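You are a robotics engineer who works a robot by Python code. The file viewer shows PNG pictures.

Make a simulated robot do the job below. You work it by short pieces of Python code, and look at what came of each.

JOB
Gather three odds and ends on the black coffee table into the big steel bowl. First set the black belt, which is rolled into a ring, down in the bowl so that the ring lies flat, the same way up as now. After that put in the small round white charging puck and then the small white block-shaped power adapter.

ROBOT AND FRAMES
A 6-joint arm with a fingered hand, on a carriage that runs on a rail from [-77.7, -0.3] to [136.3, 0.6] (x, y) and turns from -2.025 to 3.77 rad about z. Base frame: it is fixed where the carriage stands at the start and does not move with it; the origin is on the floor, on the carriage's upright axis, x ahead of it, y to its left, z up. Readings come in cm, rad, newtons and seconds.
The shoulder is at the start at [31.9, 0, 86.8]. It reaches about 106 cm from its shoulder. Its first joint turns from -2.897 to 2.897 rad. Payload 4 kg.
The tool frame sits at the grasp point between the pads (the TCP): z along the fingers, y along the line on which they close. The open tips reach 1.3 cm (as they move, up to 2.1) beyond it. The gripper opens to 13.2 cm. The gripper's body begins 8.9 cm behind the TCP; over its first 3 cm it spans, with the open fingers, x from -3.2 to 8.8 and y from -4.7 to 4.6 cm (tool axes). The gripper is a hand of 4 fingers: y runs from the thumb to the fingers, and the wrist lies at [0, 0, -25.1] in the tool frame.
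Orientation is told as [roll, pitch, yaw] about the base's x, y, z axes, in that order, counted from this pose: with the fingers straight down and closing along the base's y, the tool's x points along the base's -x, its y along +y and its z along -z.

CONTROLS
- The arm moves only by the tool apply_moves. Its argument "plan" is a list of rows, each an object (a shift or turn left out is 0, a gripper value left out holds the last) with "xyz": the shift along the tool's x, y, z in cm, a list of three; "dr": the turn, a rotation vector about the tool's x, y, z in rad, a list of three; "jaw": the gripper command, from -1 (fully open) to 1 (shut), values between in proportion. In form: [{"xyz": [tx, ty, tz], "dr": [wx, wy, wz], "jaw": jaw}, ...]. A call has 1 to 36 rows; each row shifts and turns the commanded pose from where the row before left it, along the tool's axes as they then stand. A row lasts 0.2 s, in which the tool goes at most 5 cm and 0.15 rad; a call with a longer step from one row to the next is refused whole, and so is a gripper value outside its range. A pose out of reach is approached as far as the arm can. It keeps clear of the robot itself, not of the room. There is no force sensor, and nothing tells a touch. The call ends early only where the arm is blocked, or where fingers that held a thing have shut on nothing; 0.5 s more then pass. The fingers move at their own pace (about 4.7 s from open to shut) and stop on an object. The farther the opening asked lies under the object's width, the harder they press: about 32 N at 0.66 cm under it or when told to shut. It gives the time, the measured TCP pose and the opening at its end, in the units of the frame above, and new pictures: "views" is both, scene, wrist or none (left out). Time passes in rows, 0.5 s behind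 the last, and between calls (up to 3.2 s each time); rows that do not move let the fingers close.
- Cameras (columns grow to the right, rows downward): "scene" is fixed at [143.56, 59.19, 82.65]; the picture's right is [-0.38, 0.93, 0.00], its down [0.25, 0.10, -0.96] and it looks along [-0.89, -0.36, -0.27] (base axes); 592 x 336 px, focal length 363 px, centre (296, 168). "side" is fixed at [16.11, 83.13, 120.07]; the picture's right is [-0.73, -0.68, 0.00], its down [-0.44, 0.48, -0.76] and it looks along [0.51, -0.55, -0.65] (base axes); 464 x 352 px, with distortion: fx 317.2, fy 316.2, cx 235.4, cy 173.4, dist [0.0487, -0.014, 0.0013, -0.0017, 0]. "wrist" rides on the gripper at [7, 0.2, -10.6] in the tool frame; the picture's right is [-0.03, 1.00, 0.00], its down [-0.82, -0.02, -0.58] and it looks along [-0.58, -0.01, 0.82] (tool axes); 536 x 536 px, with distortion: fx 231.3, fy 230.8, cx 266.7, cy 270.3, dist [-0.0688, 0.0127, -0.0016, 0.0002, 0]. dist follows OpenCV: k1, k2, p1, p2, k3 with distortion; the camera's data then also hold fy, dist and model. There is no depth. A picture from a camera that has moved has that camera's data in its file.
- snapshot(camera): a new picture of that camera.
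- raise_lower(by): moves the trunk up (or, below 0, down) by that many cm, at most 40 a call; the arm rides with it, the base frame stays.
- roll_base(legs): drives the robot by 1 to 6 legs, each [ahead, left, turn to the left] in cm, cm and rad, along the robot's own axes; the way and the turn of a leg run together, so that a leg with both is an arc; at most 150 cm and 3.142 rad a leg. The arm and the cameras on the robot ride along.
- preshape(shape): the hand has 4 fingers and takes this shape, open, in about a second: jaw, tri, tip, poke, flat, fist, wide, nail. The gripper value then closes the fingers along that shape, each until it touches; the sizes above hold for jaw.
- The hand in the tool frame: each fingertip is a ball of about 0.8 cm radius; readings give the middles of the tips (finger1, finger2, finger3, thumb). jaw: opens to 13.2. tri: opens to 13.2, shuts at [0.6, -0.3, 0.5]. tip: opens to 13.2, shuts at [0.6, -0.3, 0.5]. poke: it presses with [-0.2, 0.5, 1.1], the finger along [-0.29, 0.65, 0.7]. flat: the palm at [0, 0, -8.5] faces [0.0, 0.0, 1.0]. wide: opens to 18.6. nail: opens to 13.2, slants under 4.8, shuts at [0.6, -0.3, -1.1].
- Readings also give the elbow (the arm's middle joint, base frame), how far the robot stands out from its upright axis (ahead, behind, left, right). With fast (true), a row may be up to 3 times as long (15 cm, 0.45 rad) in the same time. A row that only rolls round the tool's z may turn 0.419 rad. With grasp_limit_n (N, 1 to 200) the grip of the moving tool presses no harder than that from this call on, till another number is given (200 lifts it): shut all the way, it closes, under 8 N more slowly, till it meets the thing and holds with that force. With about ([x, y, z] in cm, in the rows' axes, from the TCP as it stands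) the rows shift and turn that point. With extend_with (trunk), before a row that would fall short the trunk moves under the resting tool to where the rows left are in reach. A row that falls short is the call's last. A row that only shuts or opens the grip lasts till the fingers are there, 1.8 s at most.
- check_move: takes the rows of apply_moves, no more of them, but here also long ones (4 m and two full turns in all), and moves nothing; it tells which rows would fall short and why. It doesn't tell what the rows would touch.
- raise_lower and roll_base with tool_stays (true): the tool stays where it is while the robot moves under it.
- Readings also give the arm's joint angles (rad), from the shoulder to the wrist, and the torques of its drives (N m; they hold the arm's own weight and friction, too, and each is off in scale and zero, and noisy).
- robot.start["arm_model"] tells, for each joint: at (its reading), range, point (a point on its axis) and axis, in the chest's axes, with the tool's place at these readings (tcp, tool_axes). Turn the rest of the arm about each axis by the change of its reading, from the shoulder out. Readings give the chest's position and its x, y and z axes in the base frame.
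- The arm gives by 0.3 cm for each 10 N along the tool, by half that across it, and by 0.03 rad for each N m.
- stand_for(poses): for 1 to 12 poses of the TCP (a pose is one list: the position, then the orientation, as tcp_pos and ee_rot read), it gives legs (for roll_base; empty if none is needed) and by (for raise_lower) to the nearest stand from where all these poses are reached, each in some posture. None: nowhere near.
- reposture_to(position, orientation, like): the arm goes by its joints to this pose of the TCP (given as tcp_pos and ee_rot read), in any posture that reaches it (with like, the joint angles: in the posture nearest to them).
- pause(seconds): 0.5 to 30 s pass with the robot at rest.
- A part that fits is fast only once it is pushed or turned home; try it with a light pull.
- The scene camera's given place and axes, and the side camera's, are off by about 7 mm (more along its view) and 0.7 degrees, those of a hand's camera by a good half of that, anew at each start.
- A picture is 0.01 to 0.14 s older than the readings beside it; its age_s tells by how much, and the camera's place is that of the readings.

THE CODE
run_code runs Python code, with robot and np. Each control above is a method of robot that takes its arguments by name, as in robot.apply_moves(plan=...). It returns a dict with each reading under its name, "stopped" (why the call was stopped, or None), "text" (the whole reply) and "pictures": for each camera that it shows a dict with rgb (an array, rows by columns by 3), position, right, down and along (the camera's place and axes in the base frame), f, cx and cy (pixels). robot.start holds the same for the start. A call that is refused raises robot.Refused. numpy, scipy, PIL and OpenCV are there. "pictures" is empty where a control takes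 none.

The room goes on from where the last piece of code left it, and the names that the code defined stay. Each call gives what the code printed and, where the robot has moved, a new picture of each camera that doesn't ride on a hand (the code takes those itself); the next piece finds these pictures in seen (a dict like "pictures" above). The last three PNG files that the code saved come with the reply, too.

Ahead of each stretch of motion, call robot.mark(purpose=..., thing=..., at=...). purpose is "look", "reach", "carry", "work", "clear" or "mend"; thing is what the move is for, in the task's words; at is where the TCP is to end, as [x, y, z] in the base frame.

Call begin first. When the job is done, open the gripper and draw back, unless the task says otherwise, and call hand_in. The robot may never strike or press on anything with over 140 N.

Request:
begin()

```text
The code runs in /workdir/runs/start0.
t: 0.0
tcp_pos: [74.35, -8.03, 85.59]
ee_rot: [-0.002, 0.0, 0.0]
grip_width: 13.2
shape: jaw
fingertips: [[1.75, 7.43, 0.51], [-1.76, 7.44, 0.46], [-1.77, -7.4, 0.52], [1.82, -7.36, 0.51]]
joint angles: [0.187, 0.138, 0.0, 2.023, 0.0, 0.981, -1.758]
joint torques: [0.25, -12.93, -0.91, -8.25, -0.05, -0.02, -0.08]
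elbow: [41.44, -1.76, 128.52]
trunk travel left (down, up): [-18.2, 44.6]
robot x, y, heading: [-0.18, 0.2, 0.005]
stands out: [159.4, 100.8, 29.6, 23.8]
chest position: [31.94, -0.02, 86.71]
chest axes: [[1.0, 0.0, 0.0], [0.0, 1.0, 0.0], [0.0, 0.0, 1.0]]
at 0 s; pictures: scene, side
```

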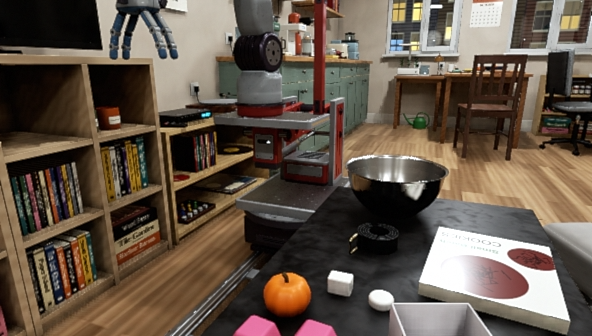

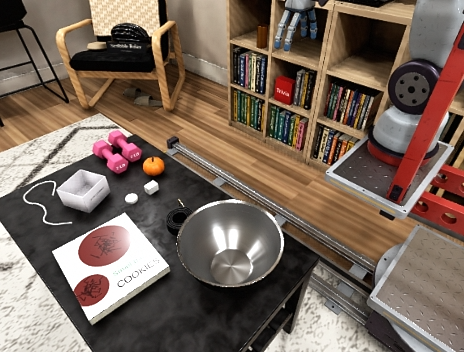

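```python
from PIL import Image
import cv2, json
print(robot.start.keys())
print(robot.start['text'])
for k,v in robot.start['pictures'].items():
    print(k,{a:b for a,b in v.items() if a!='rgb'})
print(robot.start['arm_model'])
def save(p,name,box=None,s=3):
    im=Image.fromarray(np.asarray(p['rgb']).astype(np.uint8))
    if box: im=im.crop(box)
    im=im.resize((int(im.width*s),int(im.height*s)),Image.BICUBIC); im.save(name)
P0=robot.start['pictures']
save(P0['scene'],'a.png',(220,130,592,336),4)
save(P0['side'],'b.png',(70,110,330,310),5)
w=robot.snapshot(camera='wrist')
print(w.keys())
w0=w['pictures']['wrist']
print({a:b for a,b in w0.items() if a!='rgb'})
save(w0,'c.png',None,2)
```

```text
dict_keys(['stopped', 'text', 't', 'tcp_pos', 'ee_rot', 'grip_width', 'shape', 'fingertips', 'joint angles', 'joint torques', 'elbow', 'trunk travel left (down, up)', 'robot x, y, heading', 'stands out', 'chest position', 'chest axes', 'pictures', 'arm_model'])
t: 0.0
tcp_pos: [74.35, -8.03, 85.59]
ee_rot: [-0.002, 0.0, 0.0]
grip_width: 13.2
shape: jaw
fingertips: [[1.75, 7.43, 0.51], [-1.76, 7.44, 0.46], [-1.77, -7.4, 0.52], [1.82, -7.36, 0.51]]
joint angles: [0.187, 0.138, 0.0, 2.023, 0.0, 0.981, -1.758]
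joint torques: [0.25, -12.93, -0.91, -8.25, -0.05, -0.02, -0.08]
elbow: [41.44, -1.76, 128.52]
trunk travel left (down, up): [-18.2, 44.6]
robot x, y, heading: [-0.18, 0.2, 0.005]
stands out: [159.4, 100.8, 29.6, 23.8]
chest position: [31.94, -0.02, 86.71]
chest axes: [[1.0, 0.0, 0.0], [0.0, 1.0, 0.0], [0.0, 0.0, 1.0]]
scene {'position': array([143.56,  59.19,  82.65]), 'right': array([-0.3782,  0.9257,  0.    ]), 'down': array([ 0.2474,  0.101 , -0.9636]), 'along': array([-0.8921, -0.3644, -0.2672]), 'f': 362.6, 'cx': 296.0, 'cy': 168.0, 'age_s': 0.055}
wrist {'position': array([67.34, -7.91, 96.37]), 'right': array([2.610e-02, 9.997e-01, 6.000e-04]), 'down': array([ 0.8158, -0.0217,  0.578 ]), 'along': array([ 0.5778, -0.0146, -0.816 ]), 'f': 231.3, 'cx': 266.7, 'cy': 270.3, 'fy': 230.8, 'dist': array([-0.0688,  0.0127, -0.0016,  0.0002,  0.    ]), 'model': 'radial', 'age_s': 0.024}
side {'position': array([ 16.11,  83.13, 120.07]), 'right': array([-0.7332, -0.6801,  0.    ]), 'down': array([-0.4444,  0.4791, -0.7569]), 'along': array([ 0.5147, -0.5549, -0.6535]), 'f': 317.2, 'cx': 235.4, 'cy': 173.4, 'fy': 316.2, 'dist': array([ 0.0487, -0.014 ,  0.0013, -0.0017,  0.    ]), 'model': 'radial', 'age_s': 0.085}
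{'at': [0.18605, 0.13806, 0.0, 2.02214, -0.00017, 0.9814, -1.75685], 'range': [[-2.86234, 2.86234], [-1.46608, 2.05949], [0.0, 0.0], [0.03491, 2.56563], [-2.86234, 2.86234], [-2.00713, 2.00713], [-3.00197, 3.00197]], 'point': [[0.0, 0.0, -16.25], [0.0, 0.0, 0.0], [1.72, -0.32, 12.6], [9.63, -1.81, 41.45], [21.65, -4.08, 38.09], [42.53, -8.01, 23.87], [42.53, -8.01, 16.87]], 'axis': [[0.0, 0.0, -1.0], [0.185, 0.9827, 0.0], [0.0, 0.0, 0.0], [0.185, 0.9827, 0.0], [0.8169, -0.1538, -0.5559], [0.1849, 0.9827, -0.0001], [0.0, -0.0001, -1.0]], 'slides': [False, False, False, False, False, False, False], 'tcp': [42.53, -8.01, -1.26], 'tool_axes': [[-1.0, 0.0, 0.0], [0.0, 1.0, -0.0001], [0.0, -0.0001, -1.0]]}
dict_keys(['stopped', 'text', 'taken', 'pictures'])
{'position': array([67.34, -7.91, 96.37]), 'right': array([2.610e-02, 9.997e-01, 6.000e-04]), 'down': array([ 0.8158, -0.0217,  0.578 ]), 'along': array([ 0.5778, -0.0146, -0.816 ]), 'f': 231.3, 'cx': 266.7, 'cy': 270.3, 'fy': 230.8, 'dist': array([-0.0688,  0.0127, -0.0016,  0.0002,  0.    ]), 'model': 'radial', 'age_s': 0.024}
at 0 s; pictures: a.png, b.png, c.png
```

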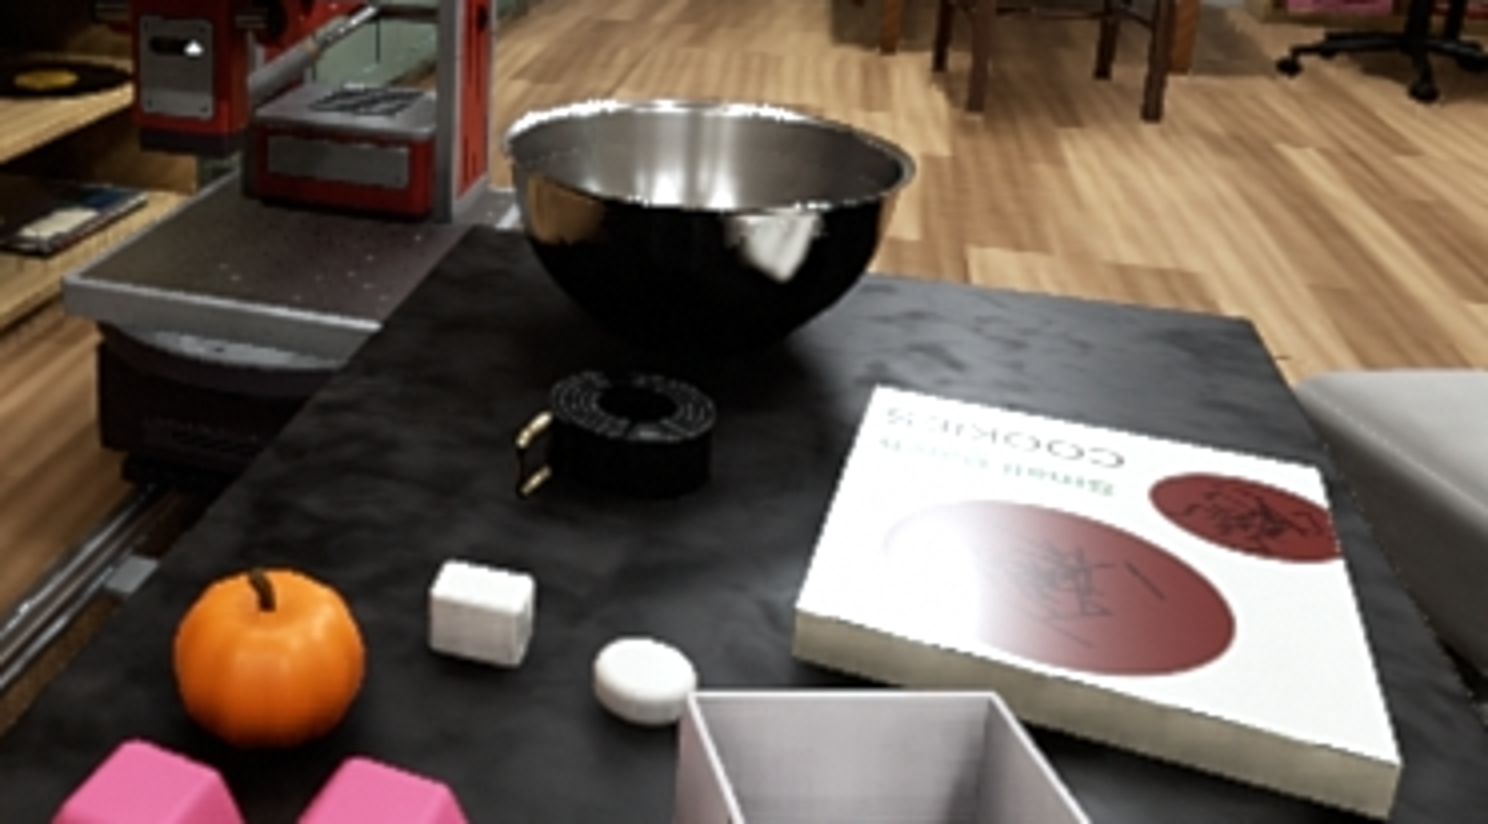

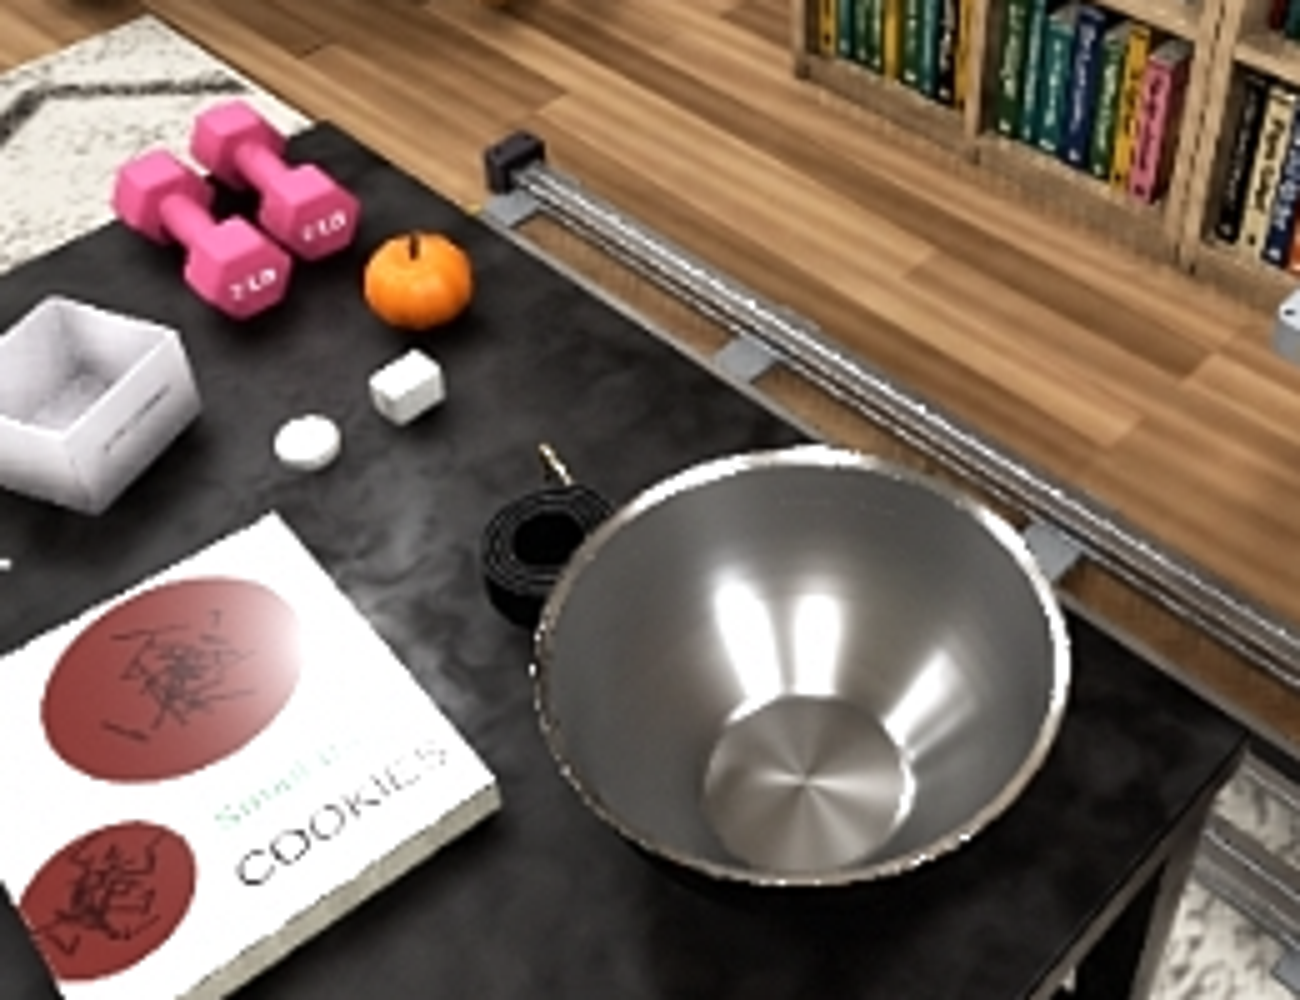

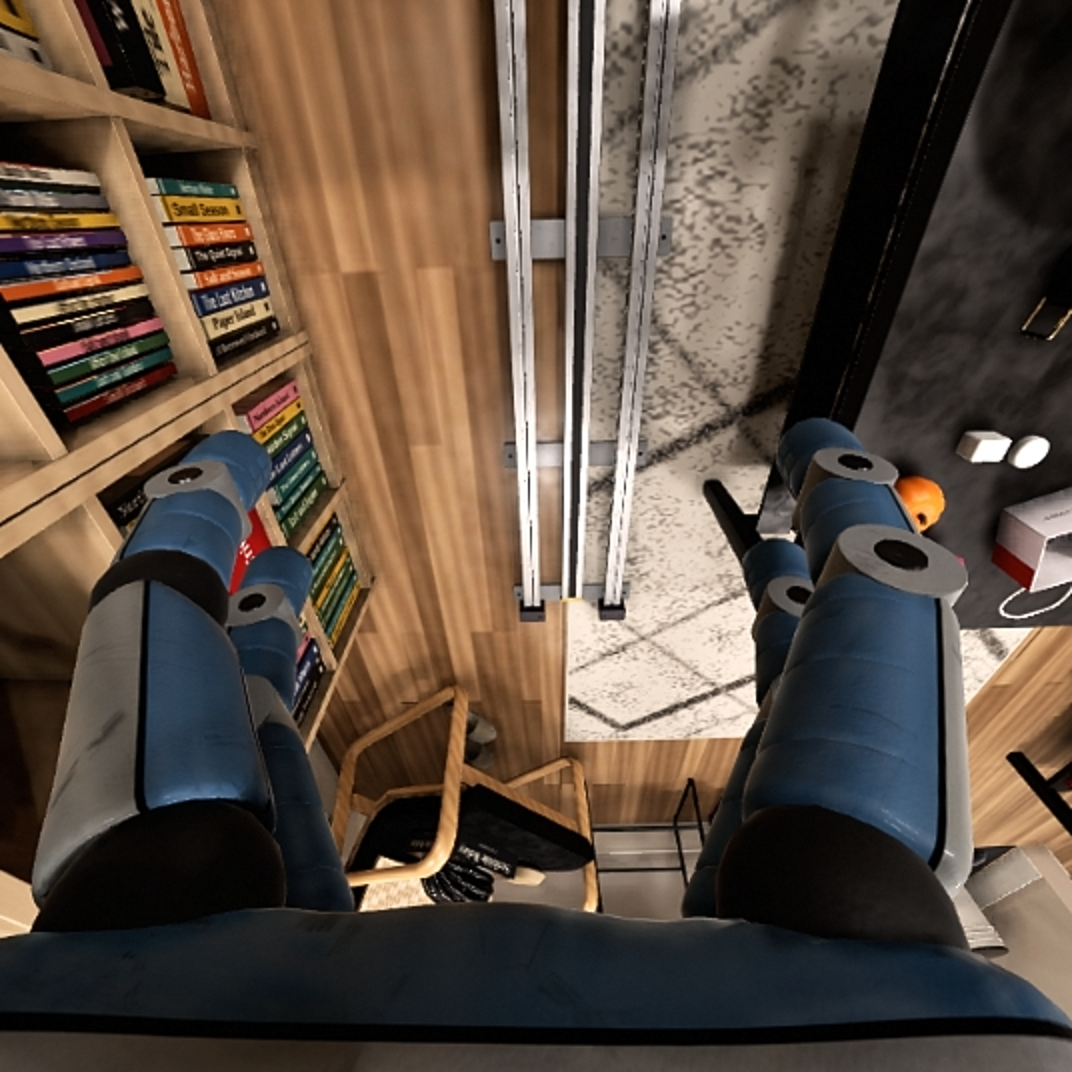

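```python
from scipy.optimize import least_squares
from scipy.spatial.transform import Rotation as Rot
def KD(p):
    K=np.array([[p['f'],0,p['cx']],[0,p.get('fy',p['f']),p['cy']],[0,0,1.]])
    D=np.array(p.get('dist',np.zeros(5)),float)
    return K,D
def RC(p): return np.array([p['right'],p['down'],p['along']],float).T
def ray(p,uv):
    K,D=KD(p)
    x=cv2.undistortPointsIter(np.array([[uv]],float),K,D,None,None,(3,100,1e-9))[0,0] if hasattr(cv2,'undistortPointsIter') else cv2.undistortPoints(np.array([[uv]],float),K,D)[0,0]
    d=RC(p)@np.array([x[0],x[1],1]); return np.array(p['position'],float),d/np.linalg.norm(d)
def proj(p,X):
    K,D=KD(p); X=np.atleast_2d(np.array(X,float))
    c=(X-p['position'])@RC(p)
    return cv2.projectPoints(c,np.zeros(3),np.zeros(3),K,D)[0][:,0]
def onz(p,uv,z):
    o,d=ray(p,uv); return o+d*(z-o[2])/d[2]
def tri(obs):
    A=np.zeros((3,3));b=np.zeros(3);rs=[]
    for p,uv in obs:
        o,d=ray(p,uv);M=np.eye(3)-np.outer(d,d);A+=M;b+=M@o;rs.append((o,M))
    X=np.linalg.solve(A,b)
    return X,[round(float(np.linalg.norm(M@(X-o))),2) for o,M in rs]
np.set_printoptions(precision=2,suppress=True)
sc,sd=P0['scene'],P0['side']
A=lambda x,y:(220+x/4-.5,130+y/4-.5)
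B=lambda x,y:(70+x/5-.5,110+y/5-.5)
C=lambda x,y:(x/2-.5,y/2-.5)
print('puck',tri([(sc,A(645,680)),(sd,B(307,443))]),tri([(sc,A(645,680)),(sd,B(307,443)),(w0,C(1028,451))]))
print('adapter',tri([(sc,A(482,613)),(sd,B(407,387))]),tri([(sc,A(482,613)),(sd,B(407,387)),(w0,C(984,447))]))
print('belt top',tri([(sc,A(633,403)),(sd,B(549,537))]))
print('stem',tri([(sc,A(257,573)),(sd,B(415,234))]))
print('book c1',tri([(sc,A(797,606)),(sd,B(274,511))]))
print('book c2',tri([(sc,A(877,387)),(sd,B(496,781))]))
print('table corner',tri([(sc,A(476,225)),(sd,B(1248,735))]))
print('buckle tip top',tri([(sc,A(520,440)),(sd,B(543,447))]))
ra=[A(*q) for q in [(503,143),(530,117),(600,103),(680,100),(760,106),(850,127),(900,149),(916,170),(890,194),(820,210),(740,213),(650,207),(570,189),(520,165)]]
rb=[B(*q) for q in [(531,670),(550,590),(610,515),(700,463),(810,446),(900,462),(990,510),(1050,580),(1071,660),(1050,755),(980,835),(890,877),(800,887),(700,870),(610,815),(550,740)]]
def f(x):
    r=[]
    for p,l in((sc,ra),(sd,rb)):
        for uv in l:
            X=onz(p,uv,x[2]); r.append((np.hypot(*(X[:2]-x[:2]))-x[3]))
    return r
s=least_squares(f,[60,45,55,13]);print('rim',s.x,np.array(s.fun))
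for z in (41,42,43,44,45): print(z,onz(sd,B(806,785),z),np.linalg.norm(onz(sd,B(704,785),z)-onz(sd,B(910,785),z)))
save(sc,'a.png',(335,205,415,265),14)
save(sd,'b.png',(115,170,205,245),12)
save(sc,'c.png',(315,260,405,320),14)
```

```text
puck (array([90.83, 52.54, 46.17]), [0.06, 0.06]) (array([90.76, 52.62, 46.27]), [0.14, 0.1, 0.16])
adapter (array([89.77, 45.37, 46.88]), [0.06, 0.06]) (array([89.76, 45.48, 47.03]), [0.16, 0.14, 0.21])
belt top (array([70.84, 48.44, 48.99]), [0.01, 0.01])
stem (array([97.51, 38.18, 51.63]), [0.14, 0.14])
book c1 (array([85.61, 57.89, 47.81]), [0.11, 0.11])
book c2 (array([60.75, 60.47, 47.77]), [0.07, 0.07])
table corner (array([34.23, 29.6 , 45.4 ]), [0.12, 0.12])
buckle tip top (array([77.06, 43.83, 48.83]), [0.02, 0.02])
rim [49.93 48.58 57.86 13.12] [-0.41 -0.16  0.21  0.69  0.78 -0.11 -0.22 -0.18 -0.07  0.33  0.55  0.8
  0.36 -0.28 -0.1  -0.12 -0.16 -0.03 -0.06 -0.22 -0.29 -0.2  -0.17 -0.03
  0.07  0.04 -0.1  -0.19 -0.42 -0.3 ]
41 [51.82 46.57 41.  ] 11.675643413393361
42 [51.37 47.03 42.  ] 11.527981298641958
43 [50.92 47.5  43.  ] 11.380319183890567
44 [50.46 47.96 44.  ] 11.232657069139163
45 [50.01 48.42 45.  ] 11.084994954387758
at 0 s; pictures: a.png, b.png, c.png
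```

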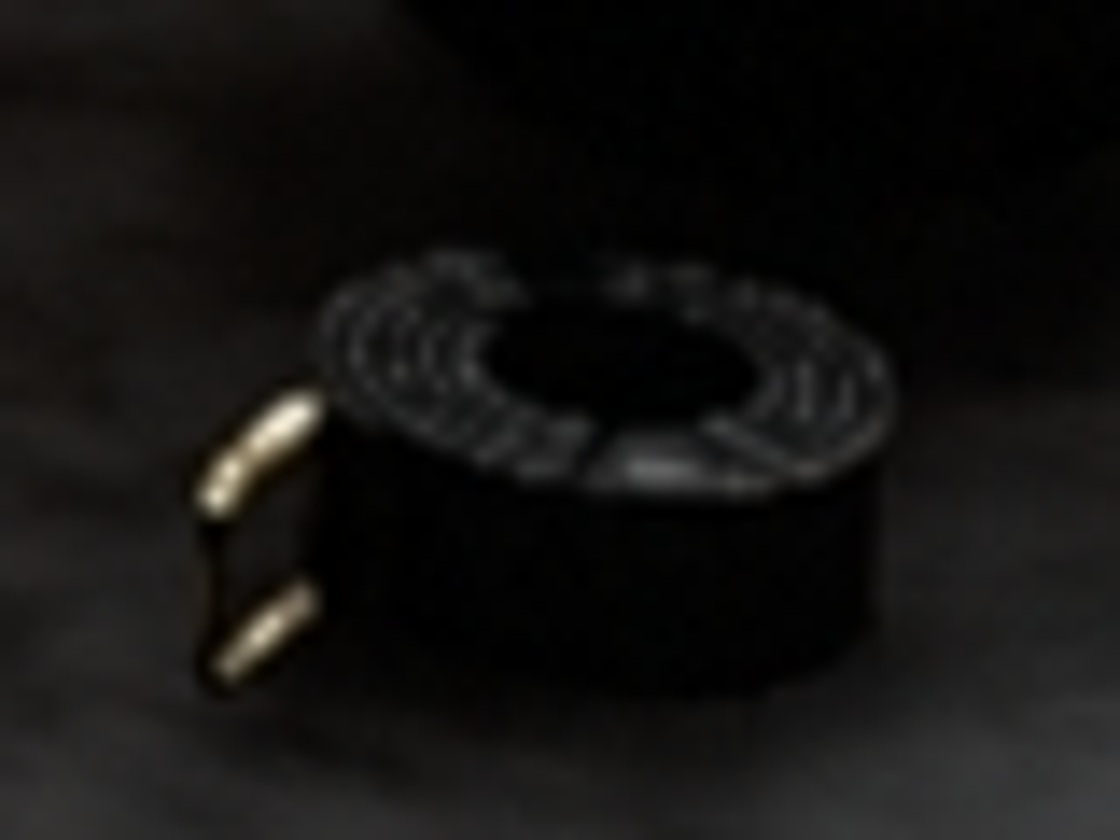

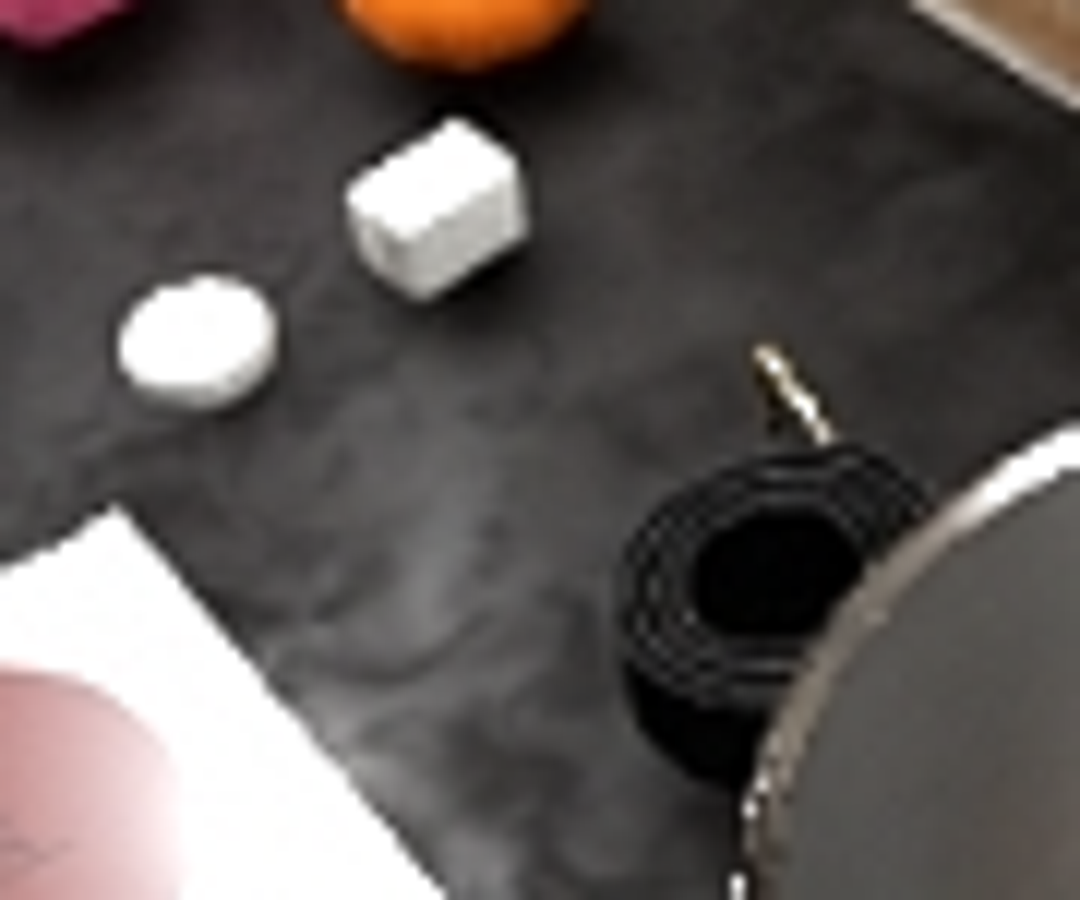

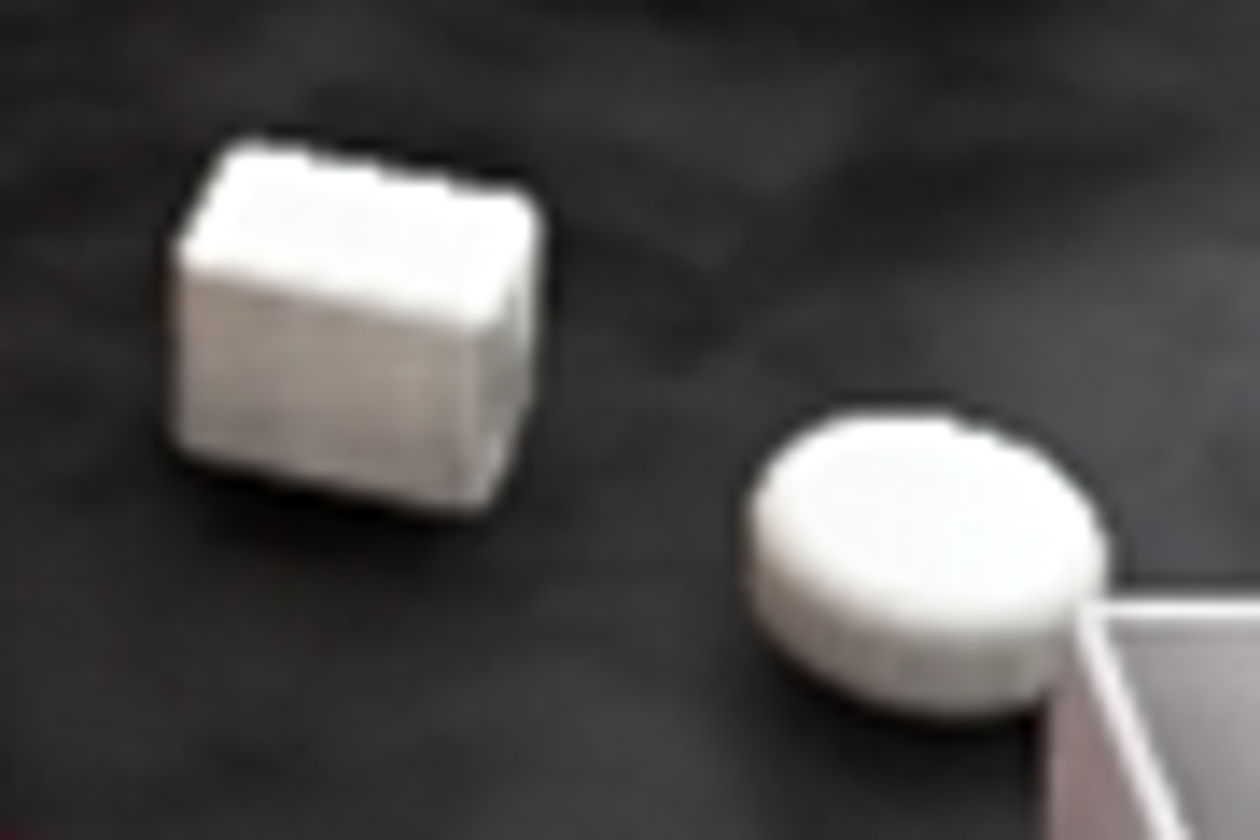

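```python
poses=[[70.8,48.4,47.3,0,0,-1.05],[50,48.5,47.5,0,0,-1.05],[50,48.5,66,0,0,-1.05],[90.8,52.6,46.5,0,0,-1.2],[90.8,52.6,62,0,0,-1.2],[89.8,45.4,47,0,0,-1.57]]
r=robot.stand_for(poses=poses);print(r)
save(sc,'a.png',(190,0,400,270),4)
save(sd,'b.png',(264,0,464,352),3.5)
E=lambda x,y:(335+x/14-.5,205+y/14-.5)
F=lambda x,y:(115+x/12-.5,170+y/12-.5)
G=lambda x,y:(315+x/14-.5,260+y/14-.5)
for q in [(312,340),(897,395),(620,497),(600,255),(478,355),(762,380)]: print('belt',onz(sc,E(*q),49))
for q in [(618,600),(780,447),(720,700),(692,580),(780,510),(770,637)]: print('belt side',onz(sd,F(*q),49))
print('buckle',tri([(sc,E(210,500)),(sd,F(763,350))]),tri([(sc,E(312,403)),(sd,F(825,435))]))
for a,b in [((178,255),(457,115)),((240,140),(517,163)),((543,195),(405,243)),((482,325),(345,197))]:
    print('adapter top',tri([(sc,G(*a)),(sd,F(*b))]))
for q in [(325,122),(640,325),(1248,735)]: print('edge',onz(sd,B(*q),45.3))
```

```text
{'stopped': None, 'text': 'legs: [[15.17, 0.07, 0.0], [0.0, 0.0, 0.262]]\nby: 0.0', 'legs': [[15.17, 0.07, 0.0], [0.0, 0.0, 0.262]], 'by': 0.0, 'pictures': {}}
belt [71.82 44.1  49.  ]
belt [70.39 52.71 49.  ]
belt [75.36 49.43 49.  ]
belt [66.93 47.65 49.  ]
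belt [71.39 46.58 49.  ]
belt [70.63 50.75 49.  ]
belt side [72.89 51.72 49.  ]
belt side [73.97 45.8  49.  ]
belt side [68.62 52.02 49.  ]
belt side [72.08 50.1  49.  ]
belt side [72.29 47.17 49.  ]
belt side [69.26 49.98 49.  ]
buckle (array([77.17, 43.8 , 48.76]), [0.05, 0.05]) (array([73.64, 44.58, 48.8 ]), [0.06, 0.06])
adapter top (array([91.16, 43.44, 48.24]), [0.1, 0.1])
adapter top (array([88.36, 43.42, 48.2 ]), [0.04, 0.04])
adapter top (array([88.06, 47.31, 48.12]), [0.03, 0.03])
adapter top (array([90.93, 47.27, 47.99]), [0.03, 0.03])
edge [123.25  29.72  45.3 ]
edge [84.56 29.33 45.3 ]
edge [34.23 29.68 45.3 ]
at 0 s; pictures: scene, side, a.png, b.png
```

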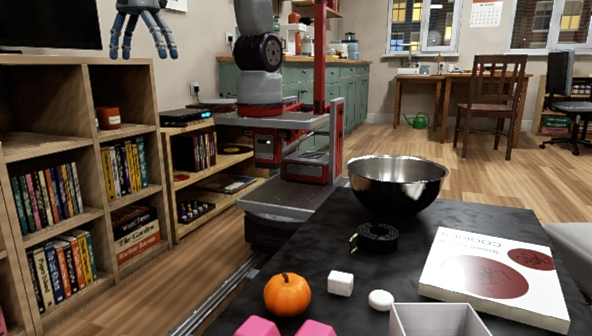

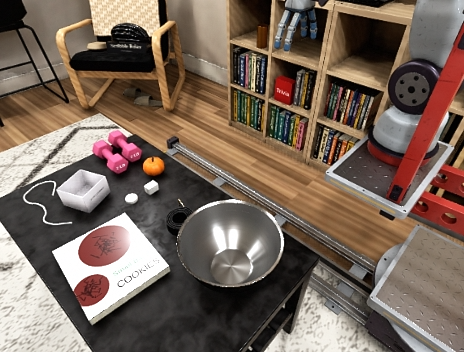

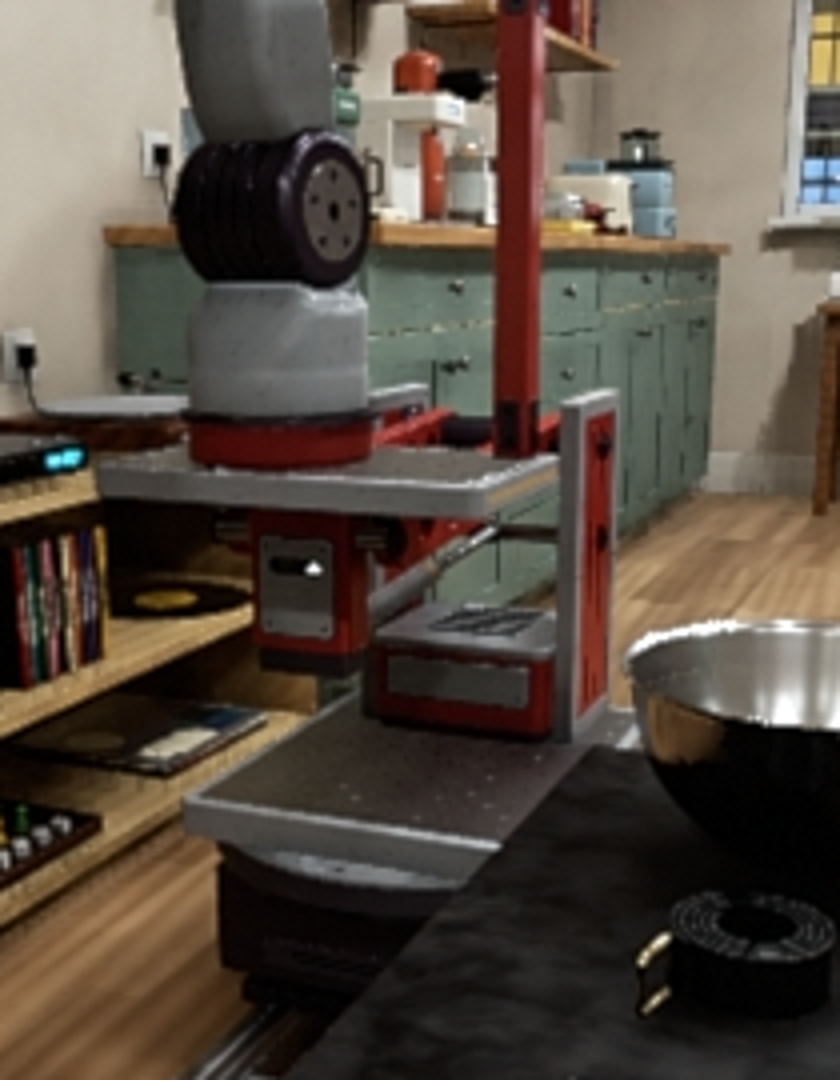

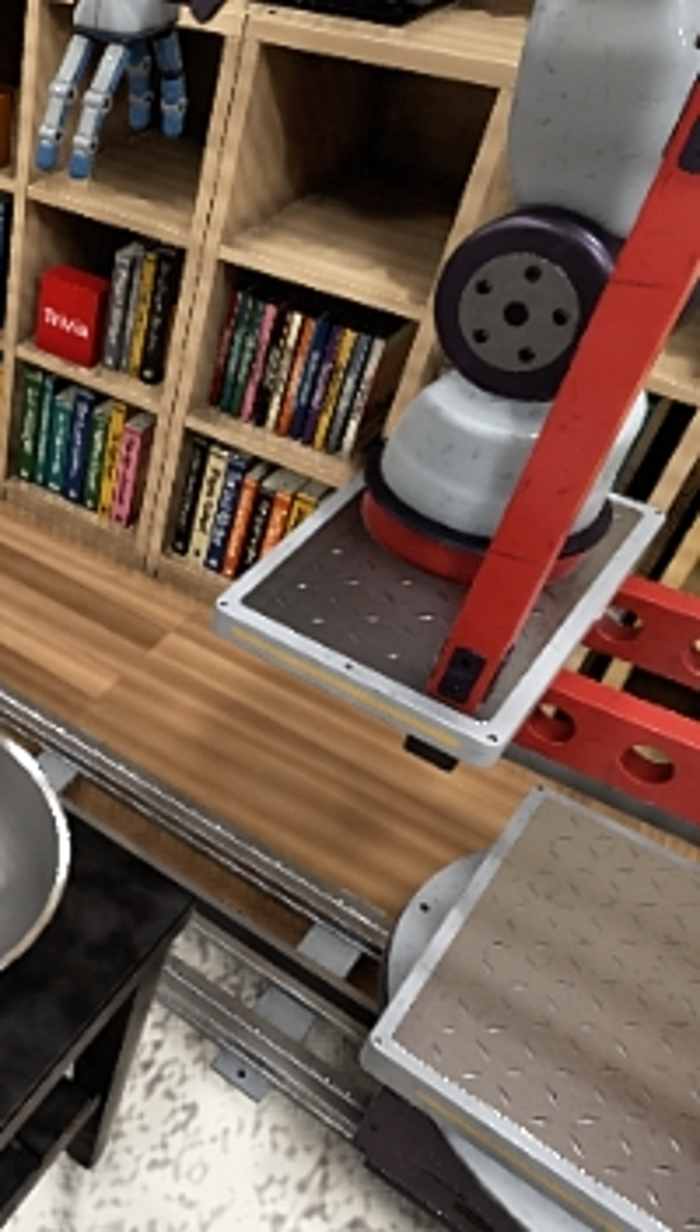

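```python
H=lambda x,y:(190+x/4-.5,y/4-.5)
I=lambda x,y:(264+x/3.5-.5,y/3.5-.5)
print('upper FL',tri([(sc,H(478,487)),(sd,I(217,603))]))
print('lower FR',tri([(sc,H(186,798)),(sd,I(540,786))]))
print('mast foot',tri([(sc,H(518,457)),(sd,I(430,693))]))
z=tri([(sc,H(186,798)),(sd,I(540,786))])[0][2]
print('lower FL',onz(sd,I(368,1045),z))
R0=np.diag([-1.,1,-1])
def Rof(e): return Rot.from_euler('xyz',e).as_matrix()@R0
def rows_from(p0,Ra,wps):
    out=[];p=np.array(p0,float);R=Ra
    for q,Rq,j in wps:
        d={'xyz':[float(v) for v in R.T@(np.array(q)-p)],'dr':[float(v) for v in Rot.from_matrix(R.T@Rq).as_rotvec()]}
        if j is not None:d['jaw']=float(j)
        out.append(d);p=np.array(q,float);R=Rq
    return out
s0=robot.start
for pose in poses:
    r=robot.check_move(plan=rows_from(s0['tcp_pos'],Rof(s0['ee_rot']),[(pose[:3],Rof(pose[3:]),None)]));print(pose,r['text'])
# fingertips as seen by fixed cameras
tips=np.array(s0['tcp_pos'])+np.array(s0['fingertips'])@Rof(s0['ee_rot']).T
from PIL import ImageDraw
def over(p,name,pts,box=None,s=3,g=1.0):
    a=np.asarray(p['rgb']).astype(float)
    a=255*(a/255)**g
    im=Image.fromarray(a.astype(np.uint8))
    if box is None: box=(0,0,im.width,im.height)
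    im=im.crop(box);im=im.resize((int(im.width*s),int(im.height*s)),Image.BICUBIC)
    d=ImageDraw.Draw(im)
    if len(pts):
      for u,v in proj(p,pts):
        x=(u+.5-box[0])*s;y=(v+.5-box[1])*s;d.ellipse([x-2,y-2,x+2,y+2],fill=(0,255,0))
    im.save(name)
over(sc,'a.png',tips,(95,0,195,75),10);over(sd,'b.png',tips,(260,0,335,65),12)
```

```text
upper FL (array([41.41, 21.74, 67.01]), [0.08, 0.08])
lower FR (array([ 19.45, -18.93,  28.97]), [0.02, 0.02])
mast foot (array([26.28, 19.99, 67.2 ]), [0.41, 0.41])
lower FL [19.75 20.54 28.97]
[70.8, 48.4, 47.3, 0, 0, -1.05] every row is in reach
fingertips at the last pose, as now bent (base frame): [[76.4, 53.7, 46.8], [78.2, 50.6, 46.8], [65.4, 43.3, 46.8], [63.6, 46.4, 46.8]]
[50, 48.5, 47.5, 0, 0, -1.05] every row is in reach
fingertips at the last pose, as now bent (base frame): [[55.6, 53.8, 47.0], [57.4, 50.7, 47.0], [44.6, 43.4, 47.0], [42.8, 46.5, 47.0]]
[50, 48.5, 66, 0, 0, -1.05] every row is in reach
fingertips at the last pose, as now bent (base frame): [[55.6, 53.8, 65.5], [57.4, 50.7, 65.5], [44.6, 43.3, 65.5], [42.8, 46.4, 65.5]]
[90.8, 52.6, 46.5, 0, 0, -1.2] every row is in reach
fingertips at the last pose, as now bent (base frame): [[97.1, 57.1, 46.1], [98.4, 53.7, 46.0], [84.7, 48.3, 46.0], [83.3, 51.7, 46.0]]
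[90.8, 52.6, 62, 0, 0, -1.2] every row is in reach
fingertips at the last pose, as now bent (base frame): [[97.1, 57.0, 61.6], [98.4, 53.7, 61.5], [84.7, 48.3, 61.5], [83.3, 51.7, 61.5]]
[89.8, 45.4, 47, 0, 0, -1.57] every row is in reach
fingertips at the last pose, as now bent (base frame): [[97.3, 47.3, 46.5], [97.3, 43.7, 46.5], [82.5, 43.7, 46.5], [82.5, 47.3, 46.5]]
at 0 s; pictures: scene, side, a.png, b.png
```

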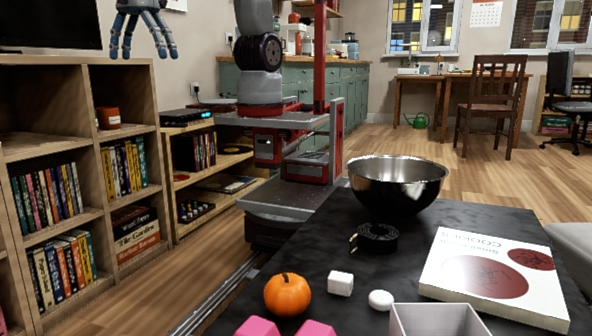

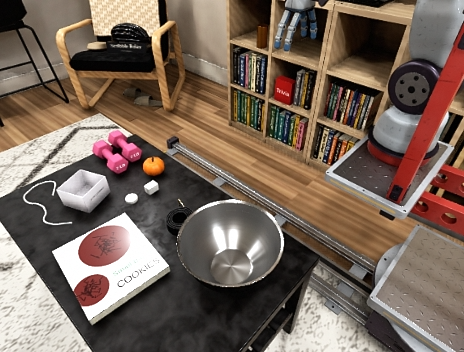

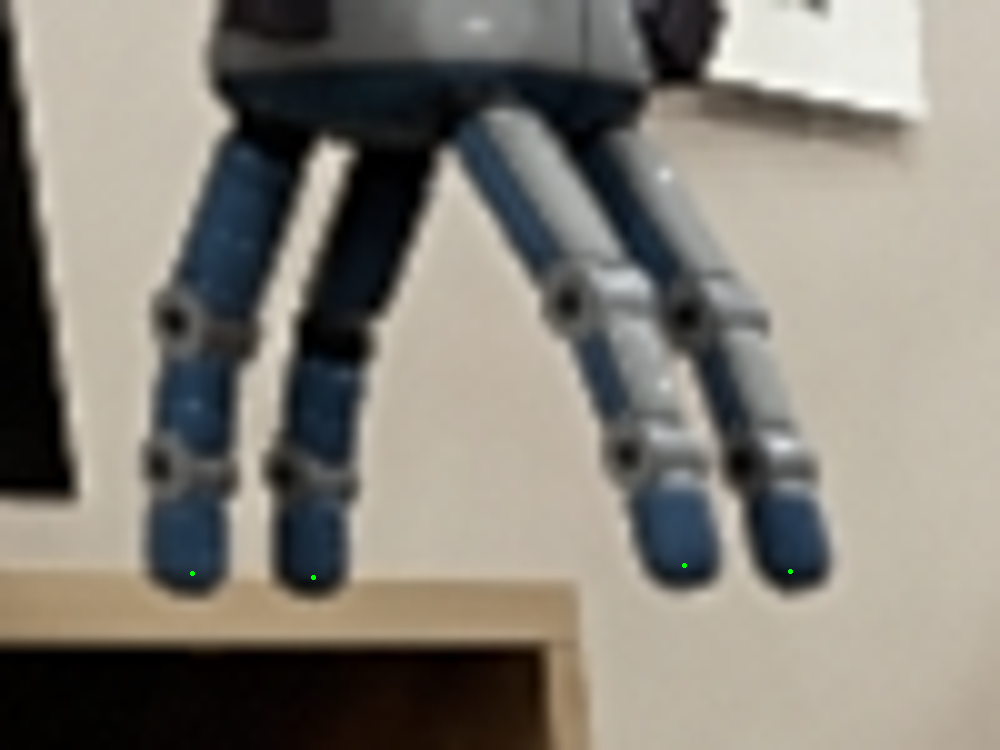

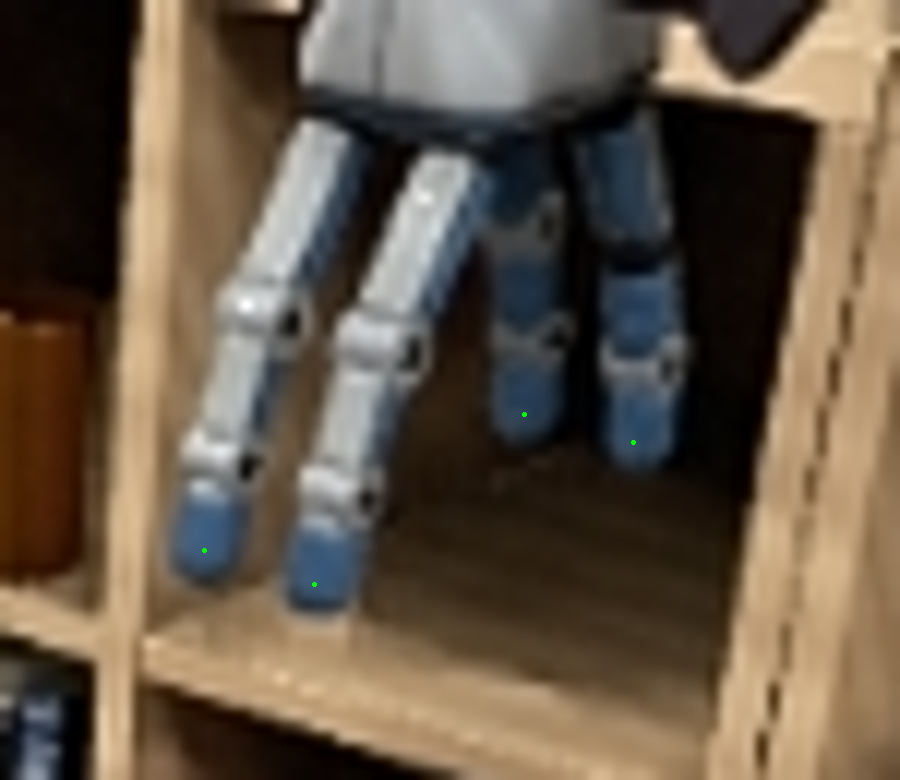

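```python
def circ(c,r,z,n=60):
    t=np.linspace(0,2*np.pi,n,endpoint=False);return np.c_[c[0]+r*np.cos(t),c[1]+r*np.sin(t),np.full(n,z)]
bc=np.array([49.95,48.5])
# silhouette -> radius at closest approach
for q in [(512,175),(522,225),(540,265),(570,305),(610,340),(893,200),(880,245),(855,285),(820,318),(780,345)]:
    o,d=ray(sc,A(*q));t=-(o[:2]-bc)@d[:2]/(d[:2]@d[:2]);X=o+t*d;print(q,round(np.linalg.norm(X[:2]-bc),2),round(X[2],2))
over(sc,'a.png',np.r_[circ(bc,13.1,57.86),circ(bc,5.5,45.3),circ([71.05,48.5],4.35,49,30),circ([71.05,48.5],4.35,45.3,30)],(335,145,460,265),9,0.45)
over(sd,'b.png',np.r_[circ(bc,13.1,57.86),circ(bc,5.5,45.5),circ([71.05,48.5],4.35,49,30)],(155,185,295,300),8,0.7)
```

```text
(512, 175) 11.95 55.57
(522, 225) 11.16 52.08
(540, 265) 9.85 49.26
(570, 305) 7.72 46.45
(610, 340) 4.92 44.06
(893, 200) 11.9 55.82
(880, 245) 11.45 52.79
(855, 285) 10.24 49.9
(820, 318) 8.35 47.29
(780, 345) 6.06 45.01
at 0 s; pictures: a.png, b.png
```

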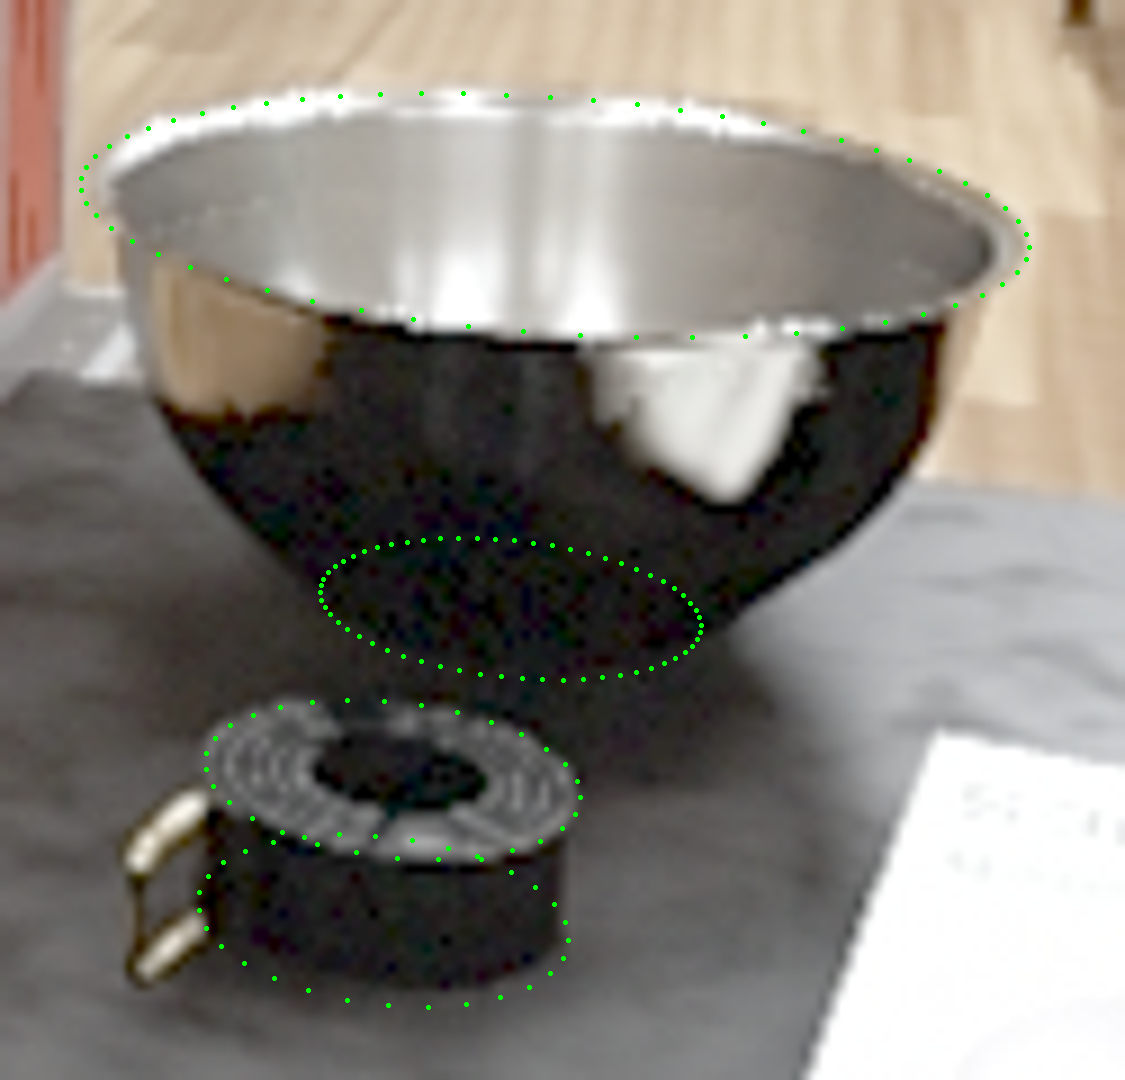

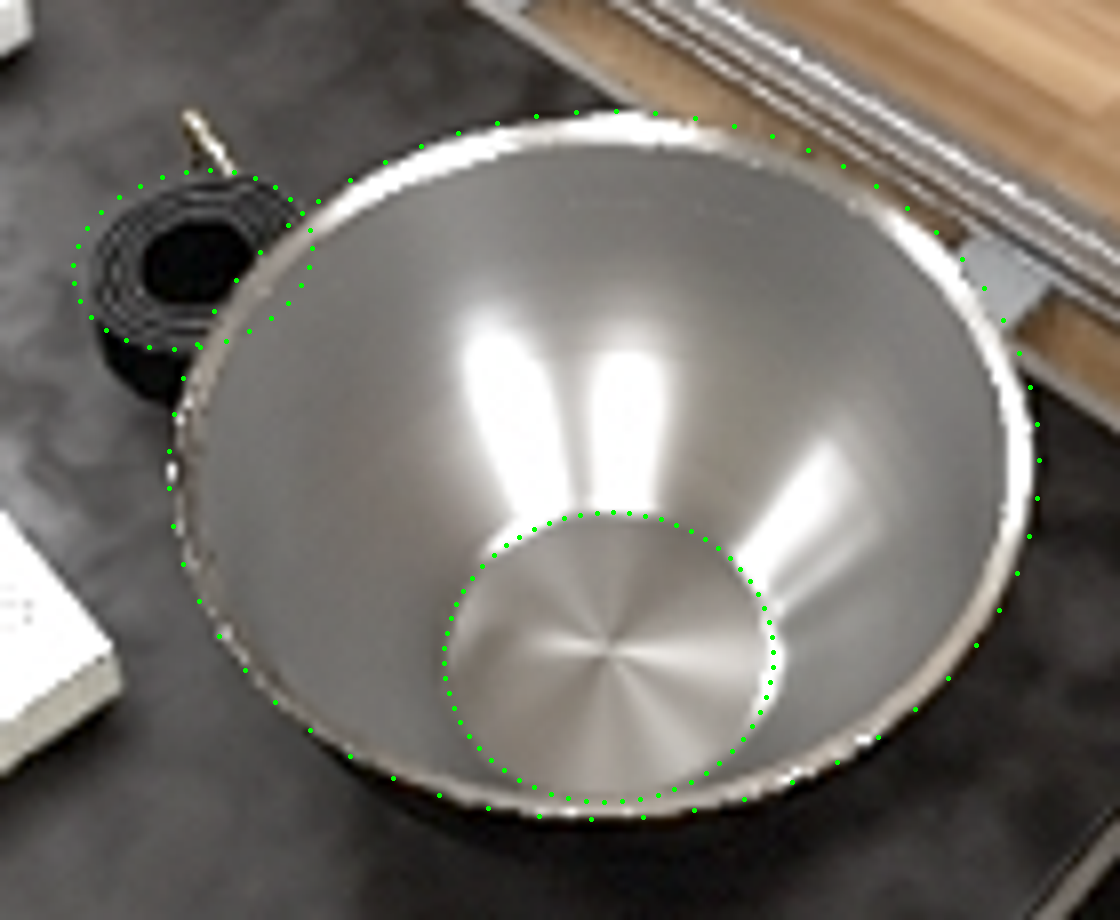

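```python
from scipy.interpolate import PchipInterpolator
J=lambda w:float(np.clip(1-2*w/13.2,-1,1))
S={'r':robot.start}
def show(r):
    S['r']=r
    print('stopped',r['stopped'],'t',r['t'],'tcp',r['tcp_pos'],'rot',r['ee_rot'],'w',r['grip_width'],r['shape'])
    print(' tips',r['fingertips'],'\n q',r['joint angles'],'tq',r['joint torques'],'chest',r['chest position'])
def path(wps,v=4.2,w=0.13,jaw=None,ease=True):
    # wps: [x,y,z,roll,pitch,yaw]; smooth curve from the measured pose, eased at both ends
    r=S['r'];W=np.array([list(r['tcp_pos'])+list(r['ee_rot'])]+[list(q) for q in wps],float)
    d=np.maximum(np.linalg.norm(np.diff(W[:,:3],axis=0),axis=1)/v,np.linalg.norm(np.diff(W[:,3:],axis=0),axis=1)/w)
    u=np.r_[0,np.cumsum(d)];f=PchipInterpolator(u,W);uu=np.linspace(0,u[-1],600);Q=f(uu)
    c=np.r_[0,np.cumsum(np.maximum(np.linalg.norm(np.diff(Q[:,:3],axis=0),axis=1)/v,np.linalg.norm(np.diff(Q[:,3:],axis=0),axis=1)/w))]
    n=1
    while True:
        k=np.arange(n);st=np.minimum(1,np.minimum(k+1,n-k)/3.) if ease else np.ones(n)
        if st.sum()>=c[-1]:break
        n+=1
    pts=f(np.interp(np.cumsum(st)/st.sum()*c[-1],c,uu))
    return rows_from(W[0,:3],Rof(W[0,3:]),[(q[:3],Rof(q[3:]),jaw) for q in pts]),pts
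def go(wps,v=4.2,w=0.13,jaw=None,views='wrist',**k):
    pl,pts=path(wps,v,w,jaw)
    c=robot.check_move(plan=pl)
    if 'every row is in reach' not in c['text']:
        print('NOT MOVED',c['text']);return None
    r=robot.apply_moves(plan=pl,views=views,**k);show(r);return r
def tipsW(r=None):
    r=r or S['r'];return np.array(r['tcp_pos'])+np.array(r['fingertips'])@Rof(r['ee_rot']).T
yb=np.radians(-55)
robot.mark(purpose='reach',thing='black belt',at=[73,49,62])
r=robot.roll_base(legs=[[10,0.0,0],[0,0,0.26]]);show(r);print(r['robot x, y, heading'])
if r['stopped'] is None:
    r=go([[76,40,74,0,0,-0.62],[73,49,62,0,0,yb]],jaw=J(10.8))
    if r:
        w1=r['pictures']['wrist']
        over(w1,'a.png',np.r_[circ(bc,13.1,57.86),circ([70.9,48.4],4.25,49,30),tipsW()],None,2.2,0.6)
```

```text
stopped None t 2.2 tcp [83.94, 11.57, 85.42] rot [0.001, 0.0, 0.259] w 13.2 jaw
 tips [[1.75, 7.43, 0.51], [-1.76, 7.44, 0.46], [-1.77, -7.4, 0.52], [1.82, -7.36, 0.51]] 
 q [0.187, 0.138, 0.0, 2.023, 0.0, 0.981, -1.756] tq [0.63, -12.7, -0.98, -8.14, 0.02, 0.01, -0.15] chest [40.66, 8.25, 86.76]
[9.87, -0.11, 0.263]
stopped None t 5.4 tcp [72.89, 48.91, 62.03] rot [-0.005, -0.006, -0.958] w 10.63 jaw
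 tips [[1.81, 6.05, 0.55], [-1.79, 6.08, 0.58], [-1.87, -6.06, 0.63], [1.84, -6.22, 0.56]] 
 q [-0.641, 0.668, 0.0, 1.943, -0.005, 0.536, 0.295] tq [0.8, -22.95, -1.03, -5.8, 0.01, -0.09, -0.14] chest [40.66, 8.26, 86.76]
at 5 s; pictures: scene, side, a.png
```

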